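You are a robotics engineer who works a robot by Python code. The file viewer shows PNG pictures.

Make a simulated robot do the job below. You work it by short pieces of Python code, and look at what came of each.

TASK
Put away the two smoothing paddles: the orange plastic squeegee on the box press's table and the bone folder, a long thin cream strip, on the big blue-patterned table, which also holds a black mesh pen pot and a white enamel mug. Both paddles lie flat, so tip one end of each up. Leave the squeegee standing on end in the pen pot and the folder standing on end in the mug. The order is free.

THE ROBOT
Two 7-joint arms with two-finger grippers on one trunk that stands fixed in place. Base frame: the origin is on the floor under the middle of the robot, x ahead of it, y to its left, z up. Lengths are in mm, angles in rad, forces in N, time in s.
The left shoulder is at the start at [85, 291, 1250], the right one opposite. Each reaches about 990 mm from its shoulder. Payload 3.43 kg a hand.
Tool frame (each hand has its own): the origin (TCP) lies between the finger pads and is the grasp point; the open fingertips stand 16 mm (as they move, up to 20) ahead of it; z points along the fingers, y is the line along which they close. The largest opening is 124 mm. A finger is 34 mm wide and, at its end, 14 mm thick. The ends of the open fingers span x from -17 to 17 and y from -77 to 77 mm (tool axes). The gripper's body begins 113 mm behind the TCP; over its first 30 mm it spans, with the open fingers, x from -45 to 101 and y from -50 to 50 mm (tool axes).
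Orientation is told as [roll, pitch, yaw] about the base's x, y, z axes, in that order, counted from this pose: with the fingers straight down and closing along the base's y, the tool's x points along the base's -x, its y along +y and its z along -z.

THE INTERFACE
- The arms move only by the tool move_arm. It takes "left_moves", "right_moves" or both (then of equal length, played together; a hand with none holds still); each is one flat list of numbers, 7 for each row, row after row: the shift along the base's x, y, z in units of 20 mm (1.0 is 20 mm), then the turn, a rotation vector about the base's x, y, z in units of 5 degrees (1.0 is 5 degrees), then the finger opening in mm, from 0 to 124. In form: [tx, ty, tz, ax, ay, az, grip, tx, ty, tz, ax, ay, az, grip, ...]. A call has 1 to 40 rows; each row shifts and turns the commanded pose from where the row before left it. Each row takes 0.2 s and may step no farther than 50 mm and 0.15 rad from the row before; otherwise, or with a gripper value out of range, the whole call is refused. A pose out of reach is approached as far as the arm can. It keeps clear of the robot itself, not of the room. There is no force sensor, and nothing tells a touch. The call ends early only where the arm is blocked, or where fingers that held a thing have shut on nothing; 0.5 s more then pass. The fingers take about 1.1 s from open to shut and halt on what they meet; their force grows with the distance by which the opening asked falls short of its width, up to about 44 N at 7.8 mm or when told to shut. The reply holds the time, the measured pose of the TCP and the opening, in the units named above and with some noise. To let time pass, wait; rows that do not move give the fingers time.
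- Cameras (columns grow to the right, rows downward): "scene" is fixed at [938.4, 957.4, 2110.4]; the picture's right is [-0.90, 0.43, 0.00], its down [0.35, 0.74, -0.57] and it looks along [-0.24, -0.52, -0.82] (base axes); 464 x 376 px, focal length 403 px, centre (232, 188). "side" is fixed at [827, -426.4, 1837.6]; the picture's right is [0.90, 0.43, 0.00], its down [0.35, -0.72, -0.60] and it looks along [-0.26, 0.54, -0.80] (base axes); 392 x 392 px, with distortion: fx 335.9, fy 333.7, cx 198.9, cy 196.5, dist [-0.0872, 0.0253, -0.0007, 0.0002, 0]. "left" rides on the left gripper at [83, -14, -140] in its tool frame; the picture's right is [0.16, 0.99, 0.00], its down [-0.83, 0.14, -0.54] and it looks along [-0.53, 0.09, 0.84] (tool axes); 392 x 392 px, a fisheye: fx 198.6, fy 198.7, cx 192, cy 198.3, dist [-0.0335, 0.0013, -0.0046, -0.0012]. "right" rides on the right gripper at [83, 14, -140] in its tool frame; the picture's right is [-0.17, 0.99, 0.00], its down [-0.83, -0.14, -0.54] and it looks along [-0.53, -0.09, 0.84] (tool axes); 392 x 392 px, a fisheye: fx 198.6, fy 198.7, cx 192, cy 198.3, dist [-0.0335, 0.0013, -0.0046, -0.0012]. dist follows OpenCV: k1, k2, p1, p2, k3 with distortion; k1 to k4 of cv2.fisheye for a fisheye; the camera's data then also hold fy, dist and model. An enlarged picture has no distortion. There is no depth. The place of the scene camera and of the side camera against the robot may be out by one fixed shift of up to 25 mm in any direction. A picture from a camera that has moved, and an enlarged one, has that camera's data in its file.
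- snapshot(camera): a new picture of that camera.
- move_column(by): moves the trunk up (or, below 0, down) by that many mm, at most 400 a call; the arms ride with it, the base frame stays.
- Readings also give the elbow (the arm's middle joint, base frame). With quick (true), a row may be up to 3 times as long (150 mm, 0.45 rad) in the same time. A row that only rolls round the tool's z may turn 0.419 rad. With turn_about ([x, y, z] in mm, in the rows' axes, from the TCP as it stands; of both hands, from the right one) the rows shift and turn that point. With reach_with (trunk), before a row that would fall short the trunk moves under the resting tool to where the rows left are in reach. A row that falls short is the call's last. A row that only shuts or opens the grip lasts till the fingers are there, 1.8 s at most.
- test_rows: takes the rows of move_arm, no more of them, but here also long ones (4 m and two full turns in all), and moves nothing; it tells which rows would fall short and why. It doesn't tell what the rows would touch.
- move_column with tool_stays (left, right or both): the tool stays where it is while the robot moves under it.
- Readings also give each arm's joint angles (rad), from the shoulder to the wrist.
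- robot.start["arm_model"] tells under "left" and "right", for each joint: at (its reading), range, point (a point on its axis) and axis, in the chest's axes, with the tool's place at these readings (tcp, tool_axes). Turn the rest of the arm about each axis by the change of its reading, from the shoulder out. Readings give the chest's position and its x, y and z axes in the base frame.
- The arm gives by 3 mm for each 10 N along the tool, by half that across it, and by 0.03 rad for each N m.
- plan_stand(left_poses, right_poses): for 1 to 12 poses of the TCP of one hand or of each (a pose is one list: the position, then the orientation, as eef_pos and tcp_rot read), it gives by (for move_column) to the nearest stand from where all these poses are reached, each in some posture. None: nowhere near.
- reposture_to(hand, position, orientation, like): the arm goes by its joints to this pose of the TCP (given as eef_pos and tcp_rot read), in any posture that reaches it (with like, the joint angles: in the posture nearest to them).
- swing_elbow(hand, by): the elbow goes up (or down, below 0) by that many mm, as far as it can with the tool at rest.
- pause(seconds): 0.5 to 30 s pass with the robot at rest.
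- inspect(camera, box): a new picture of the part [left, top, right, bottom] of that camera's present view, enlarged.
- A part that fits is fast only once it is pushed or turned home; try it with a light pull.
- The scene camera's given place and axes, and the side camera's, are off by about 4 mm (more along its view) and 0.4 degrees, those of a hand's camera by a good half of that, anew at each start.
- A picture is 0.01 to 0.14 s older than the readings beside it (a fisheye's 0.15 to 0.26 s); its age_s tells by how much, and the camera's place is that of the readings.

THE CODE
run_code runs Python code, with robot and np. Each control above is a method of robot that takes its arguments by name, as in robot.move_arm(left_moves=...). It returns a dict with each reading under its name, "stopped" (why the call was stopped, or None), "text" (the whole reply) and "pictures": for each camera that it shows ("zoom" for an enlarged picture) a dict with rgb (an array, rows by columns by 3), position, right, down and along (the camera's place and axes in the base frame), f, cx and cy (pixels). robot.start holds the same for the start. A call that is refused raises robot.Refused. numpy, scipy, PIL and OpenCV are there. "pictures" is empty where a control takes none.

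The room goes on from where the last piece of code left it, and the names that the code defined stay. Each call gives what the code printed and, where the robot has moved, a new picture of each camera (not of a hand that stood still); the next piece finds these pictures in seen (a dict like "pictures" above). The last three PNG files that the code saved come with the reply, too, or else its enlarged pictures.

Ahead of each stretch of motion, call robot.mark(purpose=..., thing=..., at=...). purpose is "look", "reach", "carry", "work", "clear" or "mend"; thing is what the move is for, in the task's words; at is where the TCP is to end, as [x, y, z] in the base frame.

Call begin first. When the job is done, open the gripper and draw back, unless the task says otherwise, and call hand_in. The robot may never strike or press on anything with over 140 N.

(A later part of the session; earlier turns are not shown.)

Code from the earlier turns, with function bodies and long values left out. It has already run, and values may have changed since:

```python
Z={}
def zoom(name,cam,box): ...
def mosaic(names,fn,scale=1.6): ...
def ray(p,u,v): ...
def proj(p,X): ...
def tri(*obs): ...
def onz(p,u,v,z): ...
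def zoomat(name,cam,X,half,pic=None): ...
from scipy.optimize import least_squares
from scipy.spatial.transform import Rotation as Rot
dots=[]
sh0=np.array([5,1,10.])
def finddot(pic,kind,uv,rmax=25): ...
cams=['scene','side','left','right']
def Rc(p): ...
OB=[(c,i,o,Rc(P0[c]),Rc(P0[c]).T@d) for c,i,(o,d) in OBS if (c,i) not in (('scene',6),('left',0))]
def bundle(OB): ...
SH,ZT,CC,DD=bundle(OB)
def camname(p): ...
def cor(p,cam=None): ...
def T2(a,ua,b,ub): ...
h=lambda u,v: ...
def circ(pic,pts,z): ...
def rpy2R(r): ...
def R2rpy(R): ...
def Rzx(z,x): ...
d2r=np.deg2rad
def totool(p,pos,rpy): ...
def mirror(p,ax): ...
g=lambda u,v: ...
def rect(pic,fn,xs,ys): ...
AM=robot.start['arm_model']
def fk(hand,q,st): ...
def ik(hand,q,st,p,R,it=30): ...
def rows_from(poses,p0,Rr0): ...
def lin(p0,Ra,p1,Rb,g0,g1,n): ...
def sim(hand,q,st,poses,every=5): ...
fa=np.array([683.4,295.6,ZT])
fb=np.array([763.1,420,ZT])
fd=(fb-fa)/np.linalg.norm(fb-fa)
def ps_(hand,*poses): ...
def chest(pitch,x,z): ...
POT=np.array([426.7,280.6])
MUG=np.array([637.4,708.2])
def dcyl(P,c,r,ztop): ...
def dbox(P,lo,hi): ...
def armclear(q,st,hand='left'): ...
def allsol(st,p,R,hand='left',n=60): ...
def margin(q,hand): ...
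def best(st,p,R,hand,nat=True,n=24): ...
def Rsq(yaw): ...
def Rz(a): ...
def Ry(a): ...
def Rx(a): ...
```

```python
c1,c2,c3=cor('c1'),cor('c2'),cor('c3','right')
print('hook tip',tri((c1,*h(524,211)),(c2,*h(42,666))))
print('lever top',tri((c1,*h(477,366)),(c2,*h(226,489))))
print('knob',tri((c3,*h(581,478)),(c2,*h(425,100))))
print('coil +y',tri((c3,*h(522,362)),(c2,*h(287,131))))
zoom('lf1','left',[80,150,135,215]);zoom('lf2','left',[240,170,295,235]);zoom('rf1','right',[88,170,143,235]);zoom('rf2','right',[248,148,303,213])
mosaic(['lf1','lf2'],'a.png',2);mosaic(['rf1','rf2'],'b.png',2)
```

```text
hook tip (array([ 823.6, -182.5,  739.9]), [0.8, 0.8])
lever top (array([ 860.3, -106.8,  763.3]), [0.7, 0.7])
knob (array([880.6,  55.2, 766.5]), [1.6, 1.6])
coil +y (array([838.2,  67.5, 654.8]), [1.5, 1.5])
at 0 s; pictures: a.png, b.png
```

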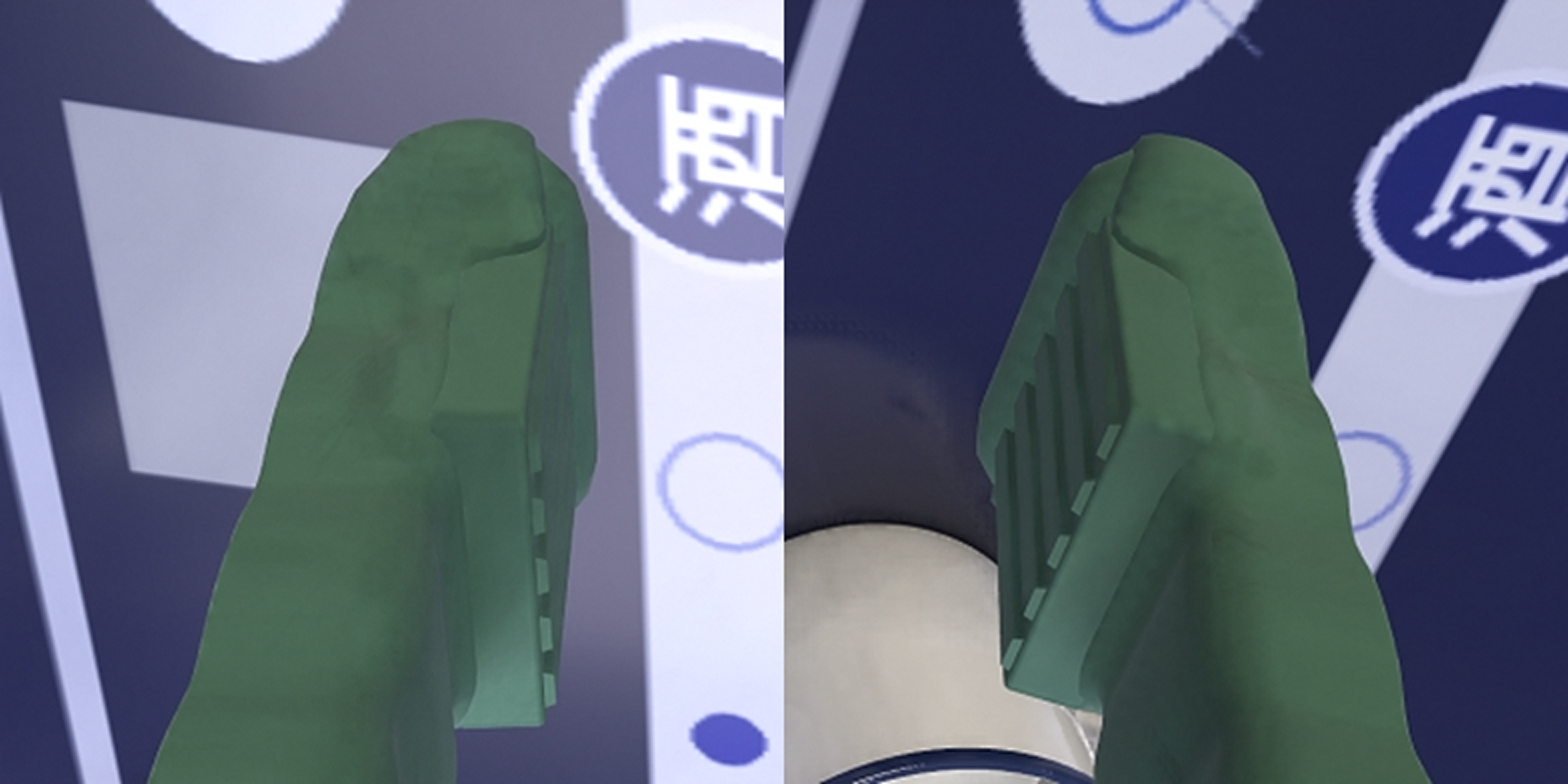

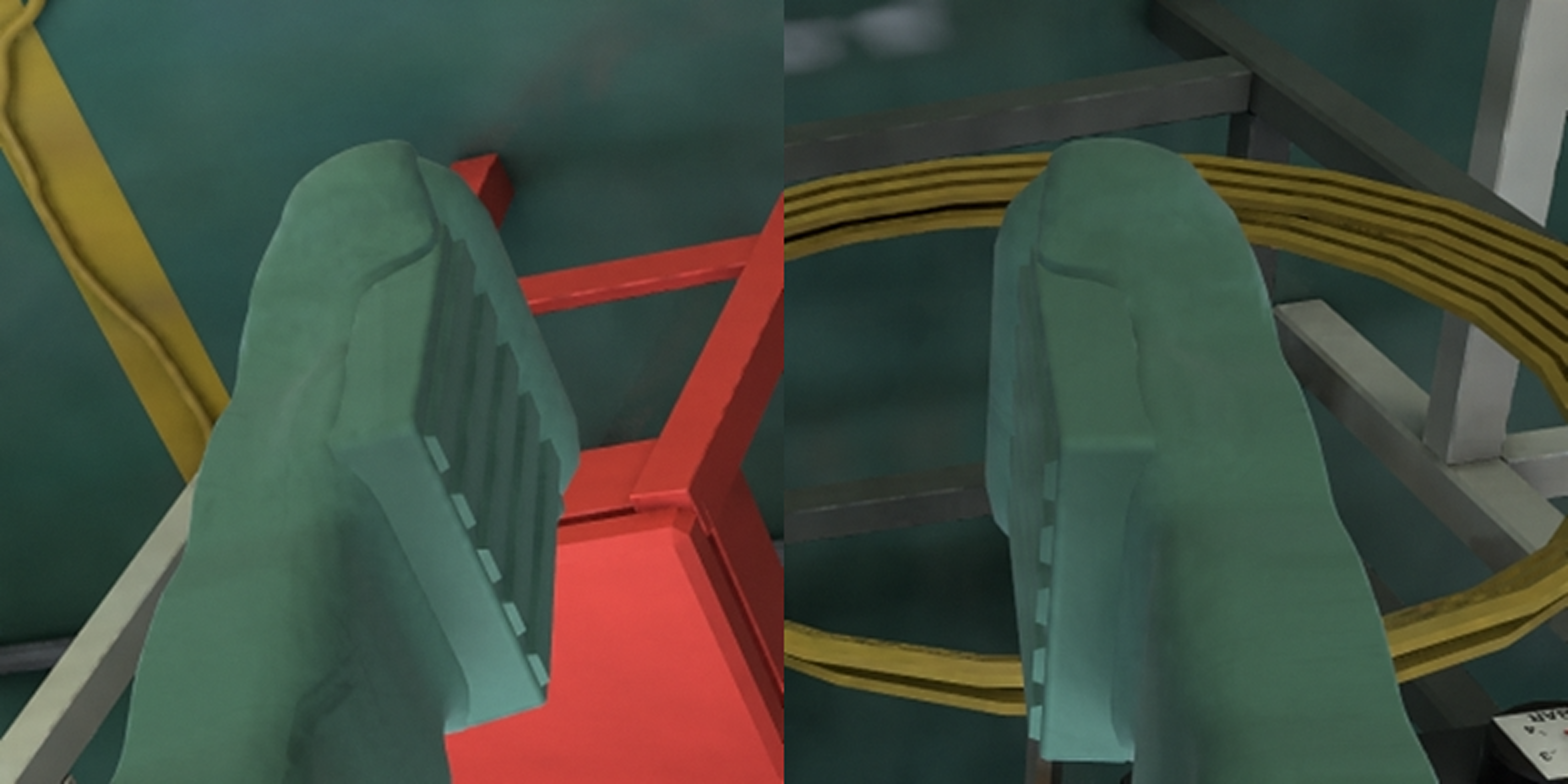

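```python
FT={('left',-1,'lf1',0):[(535,457),(539,516),(543,575),(546,633),(549,690)],('left',1,'lf2',784):[(1108,441),(1082,497),(1058,552),(1034,604),(1013,654)],
('right',-1,'rf1',0):[(437,454),(463,511),(489,565),(514,618),(537,670)],('right',1,'rf2',784):[(1050,481),(1046,545),(1043,606),(1039,665),(1036,722)]}
FO=[]
for (c,sg,n,off),pts in FT.items():
    for j,(u,v) in enumerate(pts): FO.append((c,sg,2-j,Rc(Z[n]).T@ray(Z[n],*h(u-off,v))[1]))
def mount(c):
    s=1 if c=='left' else -1
    al=np.array([-.5312,.089*s,.8425]);al/=np.linalg.norm(al);r=np.array([al[1],-al[0],0]);r/=np.linalg.norm(r)
    return np.array([83.4,-13.9*s,-140]),np.stack([r,np.cross(al,r),al],1)
print(mount('left'))
def bundle(OB):
    N=len(dots)
    def un(x): return x[:3],x[3],x[4:28].reshape(4,6),x[31:].reshape(N,2)
    def res(x):
        sh,zt,C,D=un(x);r=[sh/15]
        for k,c in enumerate(cams):
            r.append(C[k,:3]/(np.array([2.5,2.5,4.]) if k<2 else np.array([1.5,1.5,2.2])));r.append(C[k,3:]/(0.005 if k<2 else 0.0035))
        RR=Rot.from_rotvec(C[:,3:]).as_matrix()
        for c,i,o,R,d in OB:
            k=cams.index(c);oo=o+R@C[k,:3]+(sh if k<2 else 0);dd=R@RR[k]@d
            v=np.array([*D[i],zt])-oo;v/=np.linalg.norm(v);r.append((v-dd/np.linalg.norm(dd))/(0.0003 if k<2 else 0.0012))
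        for c,sg,j,d in FO:
            k=cams.index(c);o,R=mount(c);v=np.array([j*x[28],sg*x[29],x[30]])-o-R@C[k,:3];r.append((v/np.linalg.norm(v)-R@RR[k]@d/np.linalg.norm(d))/0.002)
        r.append(((D-np.array([X[:2] for _,X in dots]))/200).ravel())
        return np.concatenate(r)
    x0=np.concatenate([sh0,[869],np.zeros(24),[5,57,-22],np.array([X[:2]+sh0[:2] for _,X in dots]).ravel()])
    s=least_squares(res,x0,loss='soft_l1',f_scale=2)
    sd=np.sqrt(np.diag(np.linalg.inv(s.jac.T@s.jac)))
    sh,zt,C,D=un(s.x);print('shift',sh.round(1),'zt',round(zt,1),'+-',sd[3].round(1),'xy sd',sd[33:35].round(1),'cost',round(s.cost,1),'pad',s.x[28:31].round(2),'dot1',D[1].round(1));print(C.round(4))
    return sh,zt,C,D
SH,ZT,CC,DD=bundle(OB)
def show(r):
    global ST
    ST=r;print(r['text'])
robot.mark(purpose='reach',thing='bone folder',at=[747,395,891])
show(robot.move_column(by=-200,tool_stays='left'))
```

```text
(array([  83.4,  -13.9, -140. ]), array([[ 0.16524195, -0.83095947, -0.53122638],
       [ 0.98625306,  0.13922325,  0.08900442],
       [ 0.        , -0.53863091,  0.84254184]]))
shift [5.1 5.8 3.6] zt 872.2 +- 1.9 xy sd [1.9 0.9] cost 5.5 pad [  4.85  57.02 -21.54] dot1 [708.2 244.3]
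[[ 0.4114 -0.3505 -1.2667  0.006  -0.0007  0.0013]
 [ 0.4602  0.488   0.6788  0.0024 -0.0013 -0.0006]
 [ 1.5727  0.3809 -1.8337  0.001  -0.0022  0.0016]
 [-0.2193 -0.4675  1.7946 -0.0013  0.0011  0.0032]]
time: 3.0
left_eef_pos: [420.4, 542.0, 1108.2]
left_tcp_rot: [-0.001, -0.002, -0.002]
left_gripper_width: 124.0
left_joint angles: [0.752, 2.492, 0.094, 1.805, -1.468, 0.932, 1.868]
left_elbow: [127.9, 523.5, 1388.9]
left hand out of reach, approached as far as the arm can: row 1
right_eef_pos: [513.9, -400.3, 975.6]
right_tcp_rot: [0.0, 0.0, 0.0]
right_gripper_width: 124.0
right_joint angles: [0.29, 2.416, 0.548, 2.014, -1.176, 0.672, 2.555]
right_elbow: [258.3, -533.2, 1348.7]
trunk travel left (down, up): [-231.0, 360.0]
chest position: [102.9, -0.1, 1092.8]
chest axes: [[0.7778, 0.0001, -0.6286], [0.0, 1.0, 0.0002], [0.6286, -0.0001, 0.7778]]
at 3 s; pictures: scene, right, side
```

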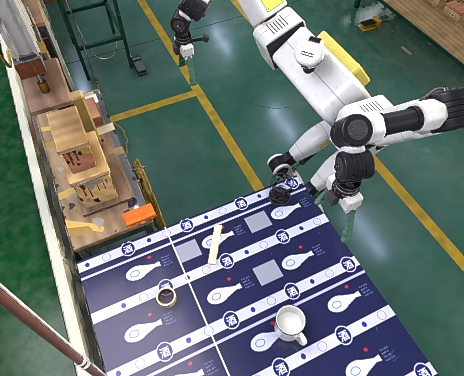

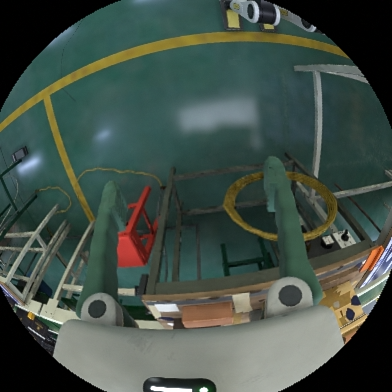

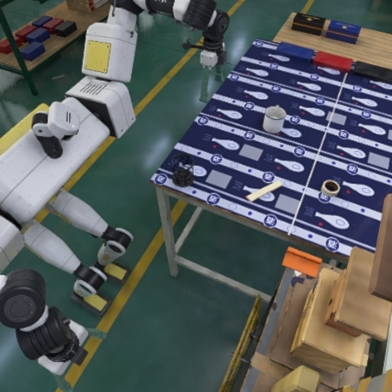

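```python
pL=np.array(ST['left_eef_pos']);RL=rpy2R(ST['left_tcp_rot'])
def chest_at(d): return chest(30.5-d*8.45/175,85-d*33.5/175*(1 if d>-175 else .95),1250+d*170/175)
for d in (-175,-230,-290):
    st=chest_at(d)
    for nm,gp in (('far30',fb-fd*30),('far45',fb-fd*45),('near30',fa+fd*30),('near45',fa+fd*45)):
        print(d,nm,[best(st,gp+[0,0,dz],Rzx([0,0,-1],fd),'left',nat=False,n=16) for dz in (19,70)])
for nm,gp in (('far40',fb-fd*40),('near40',fa+fd*40)):
    gp=gp+[0,0,19];Rg=Rzx([0,0,-1],fd)
    ps=lin(pL,RL,gp+[0,0,50],Rg,124,44,15)+lin(gp+[0,0,50],Rg,gp,Rg,44,44,5)
    print(nm,robot.test_rows(left_moves=rows_from(ps,pL,RL))['text'])
```

```text
-175 far30 [None, None]
-175 far45 [None, None]
-175 near30 [None, None]
-175 near45 [None, None]
-230 far30 [None, None]
-230 far45 [None, None]
-230 near30 [None, None]
-230 near45 [None, None]
-290 far30 [None, None]
-290 far45 [None, None]
-290 near30 [None, None]
-290 near45 [None, None]
far40 left hand would fall short: row 12, 13, 14, 15 (row 12: joint 2, 5 at its end (1 is at the shoulder); short by 10.0 mm and 0.052 rad; another posture of the arm reaches the last pose; with reach_with the robot looks for a place from which the rows are in reach)
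near40 left hand would fall short: row 13, 14, 15 (row 13: joint 2, 5 at its end (1 is at the shoulder); short by 19.0 mm and 0.087 rad; another posture of the arm reaches the last pose; with reach_with the robot looks for a place from which the rows are in reach)
at 3 s; pictures: scene, side
```

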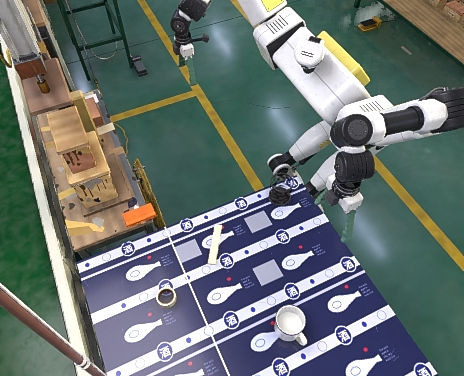

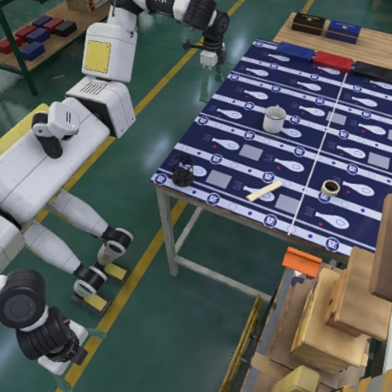

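```python
from scipy.optimize import minimize
def rodr(a,t):
    K=np.array([[0,-a[2],a[1]],[a[2],0,-a[0]],[-a[1],a[0],0]]);return np.eye(3)+np.sin(t)*K+(1-np.cos(t))*K@K
MD={hd:dict(a=np.array(AM[hd]['axis'])/np.linalg.norm(AM[hd]['axis'],axis=1)[:,None],p=np.array(AM[hd]['point']),at=np.array(AM[hd]['at']),tcp=np.array(AM[hd]['tcp']),T=np.array(AM[hd]['tool_axes']).T) for hd in AM}
def fk(hand,q,st):
    m=MD[hand];R=np.eye(3);t=np.zeros(3);pts=[];axs=[]
    for i in range(7):
        a=m['a'][i];p=m['p'][i];pts.append(R@p+t);axs.append(R@a)
        Ri=rodr(a,q[i]-m['at'][i]);t=t+R@(p-Ri@p);R=R@Ri
    C=np.array(st['chest axes']).T;c=np.array(st['chest position'])
    return C@(R@m['tcp']+t)+c, C@R@m['T'], np.array(pts)@C.T+c, np.array(axs)@C.T
def maxmargin(hand,q0,st,p,R):
    rg=np.array(AM[hand]['range']);p=np.array(p,float)
    def ceq(x):
        t,Rt,_,_=fk(hand,x[:7],st);return np.r_[(t-p)/300,Rot.from_matrix(Rt@R.T).as_rotvec()]
    def jeq(x):
        t,Rt,pts,ax=fk(hand,x[:7],st);return np.c_[np.r_[np.cross(ax,t-pts).T/300,ax.T],np.zeros(6)]
    s=minimize(lambda x:-x[7],np.r_[q0,-.1],jac=lambda x:-np.eye(8)[7],constraints=[dict(type='eq',fun=ceq,jac=jeq),dict(type='ineq',fun=lambda x:np.r_[x[:7]-rg[:,0],rg[:,1]-x[:7]]-x[7])],method='SLSQP',options=dict(maxiter=150))
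    q=s.x[:7];return (round(float(s.x[7]),2) if np.abs(ceq(s.x)).max()<2e-3 else None),q.round(2),fk(hand,q,st)[2][3].round()
qA=[-.5,2.45,1.2,1.2,-1.35,.2,0];qB=[2.5,.4,-1.9,1.4,-1.2,0,0]
for d in (-175,-290):
    st=chest_at(d)
    for nm,gp in (('far30',fb-fd*30),('far55',fb-fd*55),('near55',fa+fd*55),('near30',fa+fd*30)):
        for dz in (19,60):
            print(d,nm,dz,maxmargin('left',qA,st,gp+[0,0,dz],Rzx([0,0,-1],fd)),maxmargin('left',qB,st,gp+[0,0,dz],Rzx([0,0,-1],fd)))
```

```text
-175 far30 19 (-0.17, array([-0.58,  2.74,  1.21,  0.72, -1.64,  0.36, -0.31]), array([ 468.,  414., 1182.])) (0.16, array([ 2.73,  0.37, -2.41,  0.95, -1.31,  0.73, -0.08]), array([ 454.,  409., 1228.]))
-175 far30 60 (-0.25, array([-0.48,  2.81,  1.  ,  0.66, -1.64,  0.57, -0.37]), array([ 466.,  390., 1212.])) (0.1, array([ 2.78,  0.31, -2.47,  0.87, -1.37,  0.83, -0.16]), array([ 451.,  391., 1245.]))
-175 far55 19 (-0.13, array([-0.54,  2.69,  1.19,  0.93, -1.59,  0.38, -0.16]), array([ 459.,  431., 1193.])) (0.19, array([ 2.77,  0.39, -2.37,  1.08, -1.28,  0.69,  0.03]), array([ 445.,  418., 1239.]))
-175 far55 60 (-0.18, array([-0.47,  2.74,  1.13,  0.85, -1.64,  0.46, -0.23]), array([ 456.,  414., 1217.])) (0.14, array([ 2.82,  0.35, -2.42,  1.03, -1.32,  0.78, -0.03]), array([ 440.,  403., 1260.]))
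-175 near55 19 (-0.09, array([-0.51,  2.66,  1.21,  1.13, -1.56,  0.38,  0.02]), array([ 450.,  443., 1201.])) (0.18, array([ 2.79,  0.42, -2.29,  1.23, -1.29,  0.61,  0.15]), array([ 437.,  428., 1246.]))
-175 near55 60 (-0.13, array([-0.43,  2.7 ,  1.15,  1.07, -1.6 ,  0.46, -0.03]), array([ 446.,  430., 1228.])) (0.12, array([ 2.85,  0.39, -2.31,  1.18, -1.34,  0.68,  0.09]), array([ 431.,  416., 1266.]))
-175 near30 19 (-0.08, array([-0.5 ,  2.65,  1.23,  1.23, -1.55,  0.37,  0.11]), array([ 448.,  447., 1205.])) (0.17, array([ 2.79,  0.44, -2.24,  1.32, -1.29,  0.58,  0.22]), array([ 435.,  431., 1249.]))
-175 near30 60 (-0.12, array([-0.42,  2.68,  1.18,  1.18, -1.58,  0.45,  0.07]), array([ 442.,  434., 1232.])) (0.11, array([ 2.85,  0.41, -2.25,  1.27, -1.35,  0.64,  0.17]), array([ 427.,  421., 1269.]))
-290 far30 19 (-0.29, array([-0.26,  2.86,  0.87,  0.63, -1.74,  0.7 , -0.47]), array([ 473.,  376., 1141.])) (-0.02, array([ 2.99,  0.27, -2.54,  0.85, -1.49,  0.94, -0.27]), array([ 455.,  378., 1171.]))
-290 far30 60 (-0.41, array([-0.01,  2.97,  0.24,  0.96, -1.09,  1.24, -0.01]), array([ 430.,  348., 1213.])) (-0.27, array([ 3.03,  0.15, -2.83,  0.78, -1.42,  1.24, -0.32]), array([ 452.,  339., 1187.]))
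-290 far55 19 (-0.22, array([-0.21,  2.78,  0.96,  0.87, -1.68,  0.64, -0.27]), array([ 456.,  402., 1156.])) (-0.04, array([ 3.01,  0.33, -2.4 ,  0.98, -1.51,  0.82, -0.17]), array([ 445.,  395., 1178.]))
-290 far55 60 (-0.36, array([-0.17,  2.92,  0.71,  0.67, -1.75,  0.89, -0.48]), array([ 460.,  354., 1171.])) (-0.09, array([ 3.05,  0.21, -2.59,  0.84, -1.55,  1.03, -0.31]), array([ 445.,  356., 1193.]))
-290 near55 19 (-0.17, array([-0.17,  2.73,  1.02,  1.09, -1.63,  0.62, -0.07]), array([ 442.,  419., 1168.])) (-0.06, array([ 3.03,  0.39, -2.25,  1.14, -1.53,  0.72, -0.02]), array([ 434.,  412., 1184.]))
-290 near55 60 (-0.25, array([-0.12,  2.82,  0.95,  0.95, -1.72,  0.71, -0.21]), array([ 440.,  390., 1187.])) (-0.12, array([ 3.09,  0.3 , -2.36,  1.02, -1.58,  0.85, -0.15]), array([ 430.,  383., 1203.]))
-290 near30 19 (-0.15, array([-0.15,  2.72,  1.06,  1.2 , -1.62,  0.61,  0.04]), array([ 437.,  424., 1173.])) (-0.07, array([ 3.04,  0.41, -2.18,  1.23, -1.54,  0.68,  0.07]), array([ 430.,  419., 1185.]))
-290 near30 60 (-0.22, array([-0.09,  2.79,  1.  ,  1.08, -1.69,  0.69, -0.08]), array([ 432.,  399., 1193.])) (-0.13, array([ 3.1 ,  0.33, -2.26,  1.12, -1.59,  0.78, -0.05]), array([ 424.,  393., 1206.]))
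at 3 s; pictures: none, as the robot has not moved
```

```python
def jpath(hand,qa,qb,st,n=10):
    pa=fk(hand,qa,st)[0];pb=fk(hand,qb,st)[0];u=(pb-pa)/np.linalg.norm(pb-pa)
    for s in np.linspace(0,1,n+1):
        q=np.array(qa)*(1-s)+np.array(qb)*s;t,R,pts,_=fk(hand,q,st);v=t-pa;k=np.clip(v@u,0,np.linalg.norm(pb-pa))
        print(round(s,1),t.round(),'off',round(np.linalg.norm(v-u*k)),'z',R[:,2].round(2),'elb',pts[3].round(),'wr',pts[5].round())
gp=fb-fd*38
m,qb,_=maxmargin('left',qB,ST,gp+[0,0,90],Rzx([0,0,-1],fd));print(m,qb)
jpath('left',ST['left_joint angles'],qb,ST)
fn=np.array([-fd[1],fd[0],0])
for d in (-175,-100):
  for nm,g_ in (('far45',fb-fd*45),('near35',fa+fd*35)):
    print(d,nm,[(al,maxmargin('left',qA,chest_at(d),g_+[0,0,19],Rzx(fd*np.sin(d2r(al))-[0,0,np.cos(d2r(al))],fd))[0]) for al in (-15,-8,0,8,15,25,35,45)],
      [(al,maxmargin('left',qA,chest_at(d),g_+[0,0,19],Rzx(-fn*np.sin(d2r(al))-[0,0,np.cos(d2r(al))],fd))[0]) for al in (3,6,10)])
m,qr,_=maxmargin('right',[2.1,.15,-1.6,1.3,.3,-.4,-.3],ST,[780,50,960],Rsq(35));print(m,qr)
jpath('right',ST['right_joint angles'],qr,ST)
```

```text
0.06 [ 2.82  0.29 -2.5   0.87 -1.4   0.88 -0.18]
0.0 [ 421.  542. 1107.] off 0 z [ 0. -0. -1.] elb [ 128.  521. 1390.] wr [ 421.  543. 1352.]
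0.1 [ 398.  605. 1064.] off 79 z [ 0.13 -0.24 -0.96] elb [  82.  588. 1324.] wr [ 368.  663. 1300.]
0.2 [394. 633. 993.] off 148 z [ 0.21 -0.45 -0.87] elb [  67.  638. 1241.] wr [ 342.  743. 1206.]
0.3 [415. 621. 913.] off 206 z [ 0.23 -0.62 -0.75] elb [  87.  668. 1157.] wr [ 358.  774. 1095.]
0.4 [456. 575. 843.] off 241 z [ 0.19 -0.75 -0.63] elb [ 138.  676. 1089.] wr [410. 759. 999.]
0.5 [504. 509. 796.] off 253 z [ 0.08 -0.82 -0.57] elb [ 212.  664. 1047.] wr [485. 710. 936.]
0.6 [550. 442. 772.] off 250 z [-0.06 -0.81 -0.58] elb [ 293.  633. 1038.] wr [565. 641. 914.]
0.7 [593. 391. 770.] off 234 z [-0.18 -0.73 -0.66] elb [ 367.  586. 1063.] wr [637. 569. 933.]
0.8 [639. 366. 793.] off 195 z [-0.23 -0.55 -0.8 ] elb [ 423.  526. 1115.] wr [694. 502. 990.]
0.9 [691. 369. 851.] off 121 z [-0.17 -0.3  -0.94] elb [ 451.  457. 1185.] wr [ 732.  444. 1081.]
1.0 [742. 389. 958.] off 0 z [-0.  0. -1.] elb [ 447.  382. 1260.] wr [ 743.  389. 1203.]
-175 far45 [(-15, -0.28), (-8, -0.25), (0, -0.14), (8, -0.1), (15, -0.09), (25, -0.1), (35, -0.14), (45, -0.2)] [(3, -0.07), (6, -0.01), (10, 0.07)]
-175 near35 [(-15, -0.15), (-8, -0.1), (0, -0.08), (8, -0.09), (15, -0.11), (25, -0.15), (35, -0.21), (45, -0.29)] [(3, -0.03), (6, 0.02), (10, 0.09)]
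-100 far45 [(-15, -0.27), (-8, -0.25), (0, -0.14), (8, -0.09), (15, -0.08), (25, -0.09), (35, -0.13), (45, -0.2)] [(3, -0.07), (6, -0.0), (10, 0.07)]
-100 near35 [(-15, -0.16), (-8, -0.1), (0, -0.08), (8, -0.08), (15, -0.1), (25, -0.14), (35, -0.21), (45, -0.29)] [(3, -0.02), (6, 0.03), (10, 0.09)]
0.75 [ 2.12  0.42 -1.82  1.77  0.42 -0.71 -0.23]
0.0 [ 515. -400.  976.] off 0 z [ 0. -0. -1.] elb [ 257. -534. 1346.] wr [ 515. -400. 1221.]
0.1 [ 548. -462.  972.] off 70 z [ 0.23  0.14 -0.96] elb [ 198. -593. 1308.] wr [ 492. -496. 1208.]
0.2 [ 579. -507.  953.] off 126 z [ 0.44  0.24 -0.86] elb [ 154. -637. 1248.] wr [ 471. -566. 1165.]
0.3 [ 614. -524.  924.] off 166 z [ 0.61  0.32 -0.72] elb [ 136. -666. 1173.] wr [ 464. -602. 1101.]
0.4 [ 658. -508.  892.] off 197 z [ 0.74  0.36 -0.57] elb [ 145. -676. 1095.] wr [ 477. -598. 1032.]
0.5 [ 708. -458.  869.] off 222 z [ 0.82  0.4  -0.42] elb [ 180. -669. 1026.] wr [ 509. -555.  972.]
0.6 [ 757. -375.  861.] off 225 z [ 0.85  0.43 -0.29] elb [ 236. -644.  975.] wr [ 548. -480.  933.]
0.7 [ 794. -270.  872.] off 200 z [ 0.87  0.46 -0.19] elb [ 304. -604.  949.] wr [ 582. -383.  919.]
0.8 [ 810. -154.  897.] off 147 z [ 0.86  0.5  -0.12] elb [ 373. -551.  950.] wr [ 600. -277.  926.]
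0.9 [802. -42. 928.] off 76 z [ 0.84  0.54 -0.06] elb [ 434. -488.  978.] wr [ 597. -175.  942.]
1.0 [777.  53. 956.] off 0 z [ 0.81  0.58 -0.01] elb [ 478. -420. 1025.] wr [577. -89. 958.]
at 3 s; pictures: none, as the robot has not moved
```

```python
def handpts(hand,grip=124):
    s=1 if hand=='left' else -1;w=grip/2+15
    P=[[x,y,17] for x in(-17,17) for y in(-w,w)]+[[x,y,-50] for x in(-13,13) for y in(-(w+50)/2-5,(w+50)/2+5)]
    P+=[[x,y,z] for x in(-45,35) for y in(-78,0,78) for z in(-120,-185)]+[[x,-14*s+y,z] for x in(65,115) for y in(-22,22) for z in(-120,-170)]
    return np.array(P,float)
def obst(P):
    return np.min([dcyl(P,POT,43,988),dcyl(P,MUG,47,952),dcyl(P,MUG+[-5,55],20,950),dbox(P,[315,213,835],[1200,1500,880]),dbox(P,[884,-620,0],[1200,166,890]),dbox(P,[820,-380,0],[900,75,778]),dbox(P,[955,-450,870],[1200,48,1600]),dcyl(P,np.array([915,457]),36,915)],0)
def clear(hand,q,st,grip=124):
    t,R,pts,_=fk(hand,q,st);ch=[pts[1],pts[3],pts[4],pts[5],pts[6]]
    A=np.concatenate([np.linspace(a,b,6) for a,b in zip(ch,ch[1:])])
    return min(obst(handpts(hand,grip)@R.T+t).min(),obst(A).min()-65),t,R
def jeval(hand,qa,qb,st,n=14):
    c=[clear(hand,np.array(qa)*(1-s)+np.array(qb)*s,st) for s in np.linspace(0,1,n+1)]
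    T=np.array([x[1] for x in c]);u=T[-1]-T[0];L=np.linalg.norm(u);u/=L;v=T-T[0]
    off=np.linalg.norm(v-np.outer(np.clip(v@u,0,L),u),axis=1).max()
    return off,min(T[0,2],T[-1,2])-T[:,2].min(),min(x[0] for x in c),np.linalg.norm(np.diff(T,axis=0),axis=1).sum(),T[-1],c[-1][2]
def search(hand,qa,st,goal,Rgoal,q0,cl=50):
    rg=np.array(AM[hand]['range']);b=[(l+.15,u-.15) for l,u in rg];b[1]=(-.2,1.2)
    def f(q):
        off,sink,c,L,t,R=jeval(hand,qa,q,st)
        return L+np.linalg.norm(t-goal)+120*np.linalg.norm(Rot.from_matrix(R@Rgoal.T).as_rotvec())+.5*(max(0,off-180)**2+max(0,sink-35)**2+max(0,cl-c)**2)
    s=minimize(f,q0,bounds=b,method='L-BFGS-B',options=dict(maxiter=60,eps=1e-4));e=jeval(hand,qa,s.x,st)
    print(hand,'cost',round(s.fun),s.x.round(2),'off,sink,clear,len',np.round(e[:4]),'end',e[4].round(),'z',e[5][:,2].round(2));return s.x
Rf=Rzx([0,0,-1],fd)
ql1=search('left',ST['left_joint angles'],ST,gp+[0,0,60],Rf,[2.8,.9,-1.8,1.6,-1.2,.8,.3])
ql2=search('left',ST['left_joint angles'],chest_at(0),gp+[0,0,200],Rf,[2.7,.6,-2.1,1.3,-1.1,.6,0])
qr1=search('right',ST['right_joint angles'],ST,np.array([790,70,950]),Rsq(35),[2.1,.6,-1.7,1.8,.2,-.5,-.2],cl=90)
for d in (-175,-225,-275):
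    print(d,[(yaw,maxmargin('right',qr,chest_at(d),[862,118,876],Rsq(yaw))) for yaw in (30,40)])
```

```text
left cost 1348 [ 2.77  1.12 -1.81  1.62 -1.22  0.81  0.23] off,sink,clear,len [144.  57.  23. 514.] end [610. 352. 997.] z [ 0.1  -0.68 -0.72]
left cost 604 [ 0.6   1.2   0.62  2.05 -1.32  0.14 -0.13] off,sink,clear,len [ 23.   0. 192. 257.] end [ 557.  477. 1156.] z [ 0.72 -0.47 -0.5 ]
right cost 611 [ 0.5   0.93  0.28  2.24 -0.46 -0.01 -0.44] off,sink,clear,len [ 47.  35. 200. 168.] end [ 623. -340.  954.] z [ 0.82  0.57 -0.  ]
-175 [(30, (0.51, array([ 1.87,  0.11, -1.64,  1.22,  0.43, -0.53, -0.37]), array([ 474., -303.,  934.]))), (40, (0.57, array([ 1.87,  0.17, -1.59,  1.2 ,  0.32, -0.28, -0.33]), array([ 474., -324.,  937.])))]
-225 [(30, (0.55, array([ 1.99,  0.15, -1.63,  1.34,  0.37, -0.62, -0.33]), array([ 493., -318.,  916.]))), (40, (0.61, array([ 2.  ,  0.21, -1.59,  1.32,  0.26, -0.38, -0.28]), array([ 492., -340.,  919.])))]
-275 [(30, (0.58, array([ 2.13,  0.18, -1.62,  1.43,  0.28, -0.7 , -0.25]), array([ 511., -329.,  901.]))), (40, (0.64, array([ 2.12,  0.24, -1.59,  1.41,  0.2 , -0.45, -0.21]), array([ 508., -352.,  903.])))]
at 3 s; pictures: none, as the robot has not moved
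```

```python
qp=[2.35,-.09,-1.59,1.71,-.74,0,1.9]
for d in (30,0,-40,-80,-120):
    st=chest_at(d)
    print(d,'folder',[maxmargin('left',qB,st,fb-fd*40+[0,0,dz],Rf)[0] for dz in (19,70)],maxmargin('left',qB,st,fb-fd*40+[0,0,19],Rf)[1])
    for yaw in (35,40,45):
        print('   pot',yaw,[(az,[maxmargin('right',qp,st,[427,265,z],Rz(az-90)@Ry(90)@Rsq(yaw))[0] for z in (990,1100)]) for az in (75,90,105)])
for p in ([640,-300,950],[670,-250,940],[700,-180,935]):
    q,e=ik('right',qr1,ST,np.array(p,float),Rsq(40),100);ev=jeval('right',ST['right_joint angles'],q,ST)
    print(p,q.round(2),np.round(ev[:4]),fk('right',q,ST)[2][3].round())
    sim('right',q,ST,lin(p,Rsq(40),np.array([862,118,876.]),Rsq(40),50,50,15))
```

```text
30 folder [0.29, 0.26] [ 2.12  0.27 -2.27  0.59 -1.17  0.59 -0.15]
   pot 35 [(75, [0.2, 0.21]), (90, [0.24, 0.24]), (105, [0.23, 0.24])]
   pot 40 [(75, [0.26, 0.26]), (90, [0.3, 0.3]), (105, [0.28, 0.29])]
   pot 45 [(75, [0.31, 0.3]), (90, [0.35, 0.35]), (105, [0.33, 0.34])]
0 folder [0.29, 0.25] [ 2.22  0.32 -2.28  0.72 -1.18  0.57 -0.1 ]
   pot 35 [(75, [0.2, 0.21]), (90, [0.24, 0.25]), (105, [0.23, 0.24])]
   pot 40 [(75, [0.25, 0.26]), (90, [0.29, 0.3]), (105, [0.29, 0.3])]
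   pot 45 [(75, [0.3, 0.3]), (90, [0.35, 0.35]), (105, [0.34, 0.35])]
-40 folder [0.27, 0.22] [ 2.35  0.36 -2.3   0.84 -1.2   0.58 -0.05]
   pot 35 [(75, [0.19, 0.22]), (90, [0.24, 0.25]), (105, [0.23, 0.25])]
   pot 40 [(75, [0.24, 0.26]), (90, [0.29, 0.31]), (105, [0.29, 0.3])]
   pot 45 [(75, [0.29, 0.3]), (90, [0.34, 0.36]), (105, [0.34, 0.35])]
-80 folder [0.25, 0.2] [ 2.48  0.38 -2.32  0.92 -1.22  0.6  -0.03]
   pot 35 [(75, [0.19, 0.23]), (90, [0.24, 0.26]), (105, [0.24, 0.25])]
   pot 40 [(75, [0.24, 0.27]), (90, [0.29, 0.31]), (105, [0.29, 0.31])]
   pot 45 [(75, [0.28, 0.31]), (90, [0.34, 0.36]), (105, [0.34, 0.36])]
-120 folder [0.22, 0.16] [ 2.59  0.39 -2.35  0.98 -1.25  0.64 -0.02]
   pot 35 [(75, [0.2, 0.22]), (90, [0.24, 0.25]), (105, [0.24, 0.24])]
   pot 40 [(75, [0.24, 0.26]), (90, [0.29, 0.3]), (105, [0.3, 0.3])]
   pot 45 [(75, [0.28, 0.3]), (90, [0.34, 0.35]), (105, [0.35, 0.35])]
[640, -300, 950] [ 0.67  0.93  0.1   2.19 -0.47  0.   -0.46] [ 60.  36. 183. 217.] [ 149. -602.  853.]
5 [ 714. -161.  925.] [ 1.04  0.61 -0.31  2.05 -0.46 -0.29 -0.68] elb [ 261. -503.  791.] j5 [ 479. -381.  911.] err 0.0
10 [788. -21. 901.] [ 1.23  0.27 -0.53  1.73 -0.32 -0.37 -0.95] elb [ 337. -378.  774.] j5 [ 554. -240.  877.] err 0.0
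15 [862. 118. 876.] [ 1.42 -0.05 -0.66  1.22 -0.15 -0.23 -1.14] elb [ 396. -253.  815.] j5 [619. -96. 859.] err 0.0
[670, -250, 940] [ 0.86  0.84 -0.11  2.15 -0.46 -0.12 -0.52] [ 84.  41. 152. 307.] [ 195. -576.  831.]
5 [ 734. -127.  919.] [ 1.1   0.53 -0.39  1.98 -0.43 -0.32 -0.74] elb [ 284. -476.  784.] j5 [ 500. -348.  902.] err 0.0
10 [798.  -5. 897.] [ 1.25  0.24 -0.56  1.68 -0.29 -0.36 -0.97] elb [ 347. -366.  778.] j5 [ 563. -223.  874.] err 0.0
15 [862. 118. 876.] [ 1.43 -0.04 -0.67  1.22 -0.14 -0.23 -1.13] elb [ 397. -255.  815.] j5 [620. -96. 860.] err 0.0
[700, -180, 935] [ 1.02  0.69 -0.3   2.1  -0.44 -0.27 -0.61] [115.  55. 125. 426.] [ 249. -530.  806.]
5 [754. -81. 915.] [ 1.17  0.43 -0.48  1.9  -0.37 -0.37 -0.81] elb [ 311. -440.  780.] j5 [ 522. -302.  894.] err 0.0
10 [808.  19. 896.] [ 1.29  0.2  -0.61  1.62 -0.25 -0.35 -0.99] elb [ 358. -349.  783.] j5 [ 573. -199.  872.] err 0.0
15 [862. 118. 876.] [ 1.43 -0.04 -0.69  1.22 -0.13 -0.23 -1.11] elb [ 399. -257.  817.] j5 [620. -96. 860.] err 0.0
at 3 s; pictures: none, as the robot has not moved
```

```python
YAW=38
p=np.array([660,-270,940.]);q,e=ik('right',qr1,ST,p,Rsq(YAW),100)
print(q.round(2),np.round(jeval('right',ST['right_joint angles'],q,ST)[:4]))
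robot.mark(purpose='reach',thing='orange plastic squeegee',at=[860,120,876])
try: show(robot.reposture_to(hand='right',position=p.tolist(),orientation=R2rpy(Rsq(YAW)).tolist(),like=q.tolist()))
except robot.Refused as ex: print('refused',ex)
def cur(hand): return np.array(ST[hand+'_eef_pos']),rpy2R(ST[hand+'_tcp_rot'])
pR,RR=cur('right');print(RR.round(3))
ps=lin(pR,RR,np.array([860,120,876.]),Rsq(YAW),124,50,15)
print(robot.test_rows(right_moves=rows_from(ps,pR,RR))['text'])
```

```text
[ 0.78  0.87 -0.05  2.18 -0.44 -0.12 -0.51] [ 76.  38. 160. 274.]
time: 8.2
left_eef_pos: [419.9, 542.4, 1105.2]
left_tcp_rot: [-0.001, 0.0, -0.002]
left_gripper_width: 124.0
left_joint angles: [0.75, 2.492, 0.094, 1.806, -1.468, 0.932, 1.869]
left_elbow: [127.9, 523.5, 1388.9]
right_eef_pos: [660.7, -270.5, 940.5]
right_tcp_rot: [-1.566, 0.0, 2.236]
right_gripper_width: 124.0
right_joint angles: [0.923, 1.166, -0.445, 2.187, -0.052, -0.103, -0.422]
right_elbow: [187.2, -638.0, 928.2]
trunk travel left (down, up): [-231.0, 360.0]
chest position: [102.8, 0.2, 1092.6]
chest axes: [[0.7777, 0.0, -0.6286], [0.0, 1.0, -0.0001], [0.6286, 0.0, 0.7777]]
[[ 0.617 -0.004  0.787]
 [-0.787 -0.003  0.617]
 [ 0.    -1.    -0.005]]
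every row is in reach
at 8 s; pictures: scene, right, side
```

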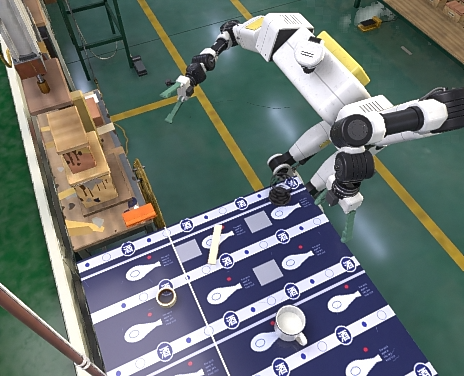

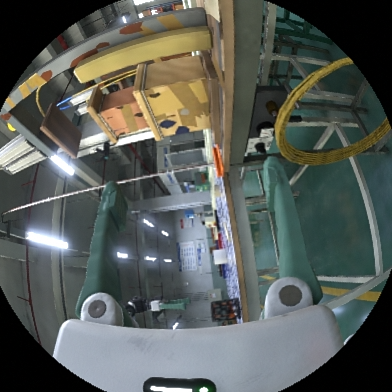

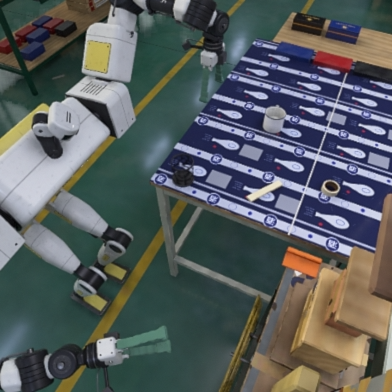

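```python
pr=seen['right']
zoomat('ra','right',[900,135,880],22,pr);zoomat('rb','right',[427,281,920],24,pr);zoomat('rc','right',[660,560,900],28,pr)
mosaic(['ra'],'a.png',2);mosaic(['rb'],'b.png',2);mosaic(['rc'],'c.png',2)
print({k:v for k,v in Z['ra'].items() if k!='rgb'})
o,Rm=mount('right');print(pR+RR@o,(RR@Rm).T)
```

```text
{'position': array([ 600.8, -419.8,  928. ]), 'right': array([-0.1063,  0.1258, -0.9863]), 'down': array([-0.936 ,  0.3224,  0.142 ]), 'along': array([0.3358, 0.9382, 0.0835]), 'f': 1462.3, 'cx': -13.4, 'cy': 459.9, 'age_s': 0.23}
[ 601.97415745 -422.56924735  927.27164306] [[-0.10571235  0.12709121 -0.98624172]
 [-0.93614403  0.32175404  0.14180509]
 [ 0.33534944  0.93825485  0.08496231]]
at 8 s; pictures: a.png, b.png, c.png
```

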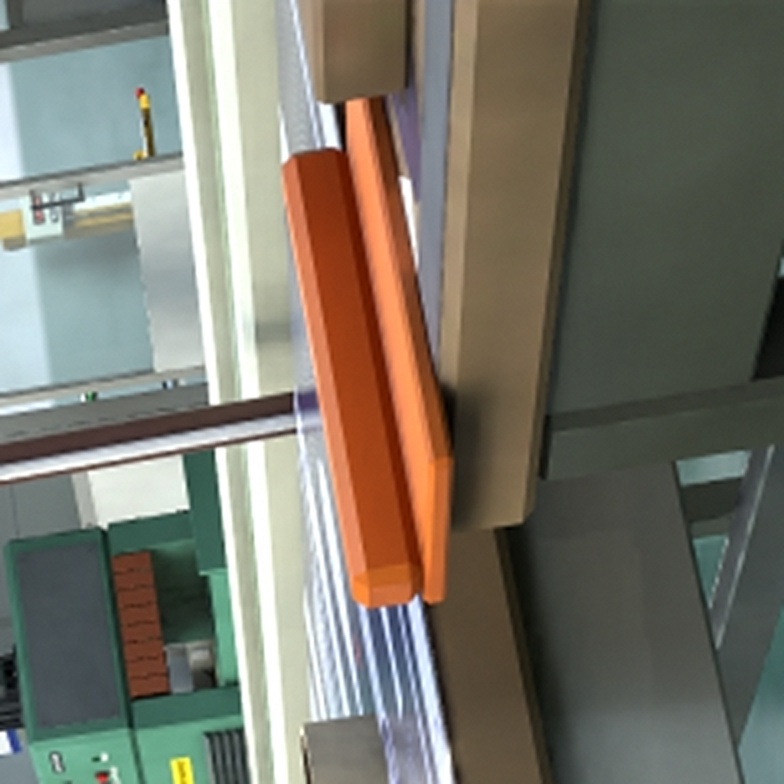

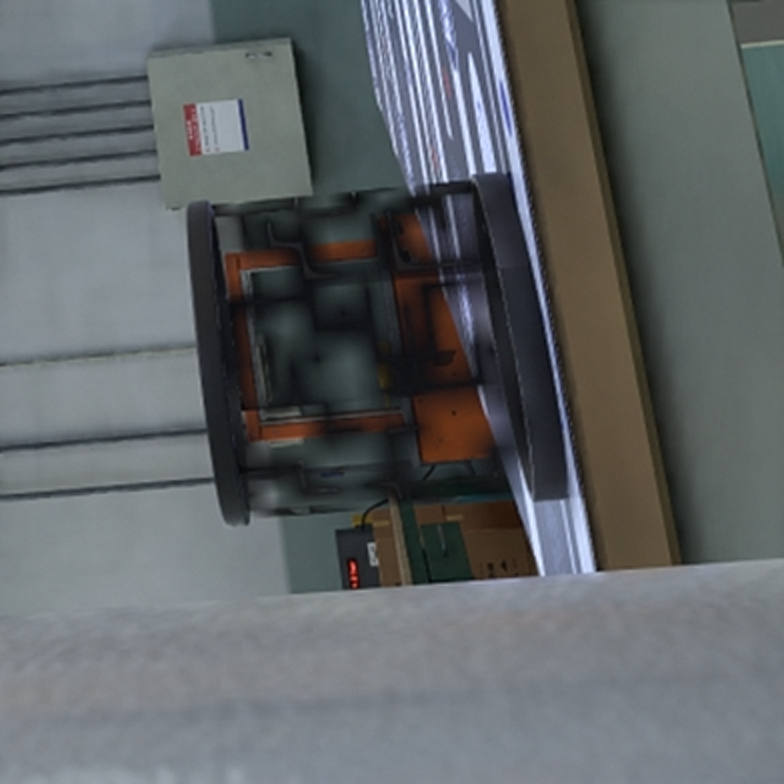

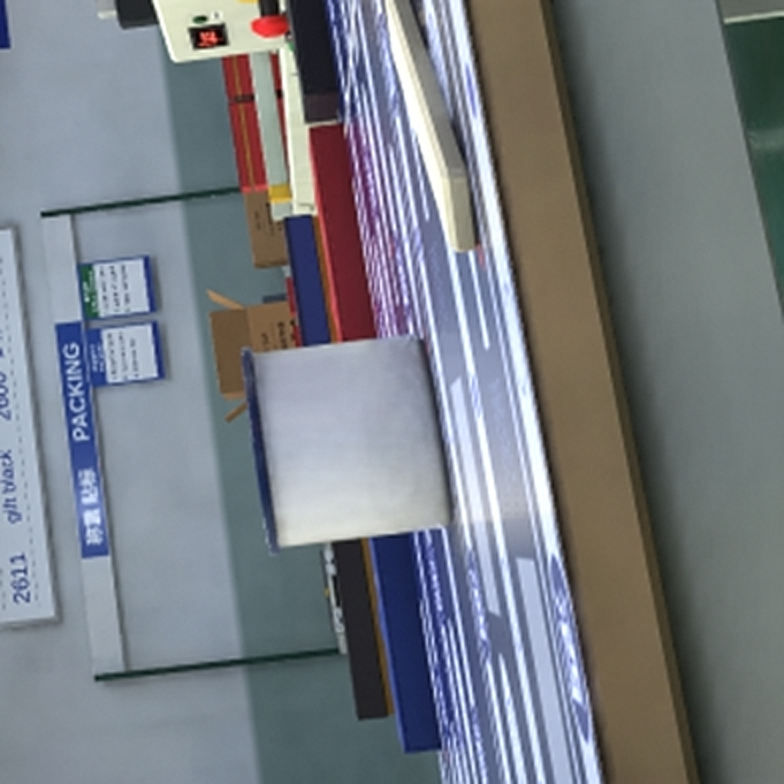

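```python
for i in range(3):
    r=robot.snapshot(camera='right');p_=r['pictures']['right'];print(p_['position'],p_['along'],r.get('right_eef_pos'))
def ony(p,u,v,y):
    o,d=ray(p,u,v);return (o+d*(y-o[1])/d[1]).round(1)
def onrange(p,u,v,c):
    o,d=ray(p,u,v);n=np.r_[c[:2]-o[:2],0];return (o+d*(n@n)/(d@n)).round(1)
ra,rb,rc=cor('ra','right'),cor('rb','right'),cor('rc','right')
print('blade near corner top/bot',ony(ra,*h(431,458),102),ony(ra,*h(452,458),102))
print('bar near top / blade bottom',ony(ra,*h(352,600),163),ony(ra,*h(444,602),166))
print('press corner top/bot',ony(ra,*h(447,532),166),ony(ra,*h(532,523),166))
print('pot rim',onrange(rb,*h(189,203),POT),onrange(rb,*h(224,526),POT),'base',onrange(rb,*h(508,173),POT),onrange(rb,*h(568,497),POT),'ring top',onrange(rb,*h(474,175),POT))
print('mug rim',onrange(rc,*h(242,348),MUG),onrange(rc,*h(270,553),MUG),'base',onrange(rc,*h(419,337),MUG),onrange(rc,*h(448,524),MUG))
print('folder end',ony(rc,*h(446,170),290),ony(rc,*h(468,168),290))
s1,s2,s3=cor('s1'),cor('s2'),cor('s3','right')
print('blade near',tri((s1,*h(641,188)),(s2,*h(69,426)),(s3,*h(216,251)),(ra,*h(431,458))))
```

```text
[ 600.8 -419.8  928. ] [0.3358 0.9382 0.0835] None
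[ 600.8 -419.8  928. ] [0.3358 0.9382 0.0835] None
[ 600.8 -419.8  928. ] [0.3358 0.9382 0.0835] None
blade near corner top/bot [868.6 102.  874.2] [867.9 102.  870.2]
bar near top / blade bottom [869.1 163.  889.9] [866.6 166.  870.3]
press corner top/bot [883. 166. 867.] [882.  166.  848.7]
pot rim [466.  290.4 967.2] [387.2 270.7 967.9] base [465.7 290.4 868.6] [387.2 270.7 869.5] ring top [466.  290.5 878.9]
mug rim [679.4 706.9 948.6] [592.6 709.6 949. ] base [674.8 707.  870.3] [595.9 709.5 871. ]
folder end [692.4 290.  876.6] [692.1 290.  870.4]
blade near (array([869.5, 102.5, 874.7]), [0.9, 0.4, 0.2, 0.9])
at 8 s; pictures: none, as the robot has not moved
```

```python
from math import comb
def bez(P,s):
    n=len(P)-1;return sum(comb(n,i)*(1-s)**(n-i)*s**i*np.array(P[i],float) for i in range(n+1))
ease=lambda t:(1-np.cos(np.pi*np.clip(t,0,1)))/2
def curve(P,Ra,Rb,g0,g1,n,rw=(0,1),gw=(0,.7)):
    rv=Rot.from_matrix(Rb@Ra.T).as_rotvec();o=[]
    for i in range(1,n+1):
        t=i/n;o.append((bez(P,ease(t)),Rot.from_rotvec(rv*ease((t-rw[0])/(rw[1]-rw[0]))).as_matrix()@Ra,float(g0+(g1-g0)*np.clip((t-gw[0])/(gw[1]-gw[0]),0,1))))
    return o
CMD={'right':(np.array([660,-270,940.]),Rsq(YAW),124.)}
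def test(hand,ps):
    rows=rows_from(ps,*CMD[hand][:2]);a=np.array(rows).reshape(-1,7)
    print('max step',(np.linalg.norm(a[:,:3],axis=1).max()*20).round(1),(np.linalg.norm(a[:,3:6],axis=1).max()*d2r(5)).round(3))
    t=robot.test_rows(**{hand+'_moves':rows})['text'];print(t);return t.startswith('every')
def go(hand,ps):
    if not test(hand,ps): raise RuntimeError('not in reach')
    r=robot.move_arm(**{hand+'_moves':rows_from(ps,*CMD[hand][:2])});CMD[hand]=ps[-1];show(r)
    p,R=cur(hand);print('stopped',r['stopped'],'err',(p-ps[-1][0]).round(1),Rot.from_matrix(R@ps[-1][1].T).as_rotvec().round(4))
    return r
Rg=Rsq(YAW);G=np.array([860,128,874.]);pre=G-50*Rg[:,2]
go('right',curve([CMD['right'][0],[715,-90,900],pre-70*Rg[:,2],pre],Rg,Rg,124,26,16));
```

```text
max step 44.5 0.0
every row is in reach
time: 11.7
left_eef_pos: [419.9, 542.3, 1105.3]
left_tcp_rot: [-0.001, 0.0, -0.002]
left_gripper_width: 124.0
left_joint angles: [0.749, 2.491, 0.094, 1.808, -1.466, 0.929, 1.871]
left_elbow: [128.5, 521.4, 1390.0]
right_eef_pos: [820.9, 98.0, 873.8]
right_tcp_rot: [-1.574, 0.002, 2.233]
right_gripper_width: 25.3
right_joint angles: [1.398, 0.106, -0.867, 1.44, 0.024, -0.337, -0.991]
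right_elbow: [385.1, -309.6, 804.8]
right joints allow a turn about the tool's z of: [2.094, -3.316]
trunk travel left (down, up): [-231.0, 360.0]
chest position: [102.6, 0.0, 1093.9]
chest axes: [[0.7782, 0.0, -0.6281], [0.0, 1.0, 0.0], [0.6281, 0.0, 0.7782]]
stopped None err [ 0.3  0.8 -0.2] [ 0.0004 -0.0038 -0.001 ]
at 12 s; pictures: scene, right, side
```

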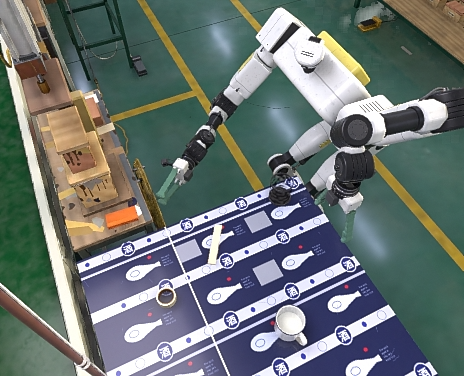

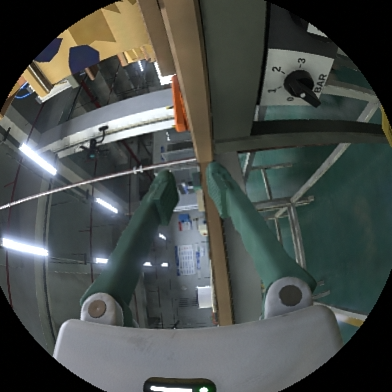

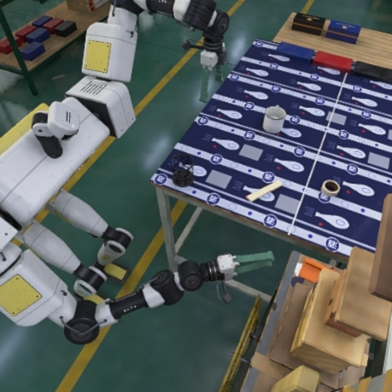

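```python
zoom('n1','scene',[85,180,165,255]);zoom('n2','side',[275,235,345,305]);zoom('n3','right',[135,55,245,185])
mosaic(['n1'],'a.png',2);mosaic(['n2'],'b.png',2);mosaic(['n3'],'c.png',2)
```

```text
at 12 s; pictures: a.png, b.png, c.png
```

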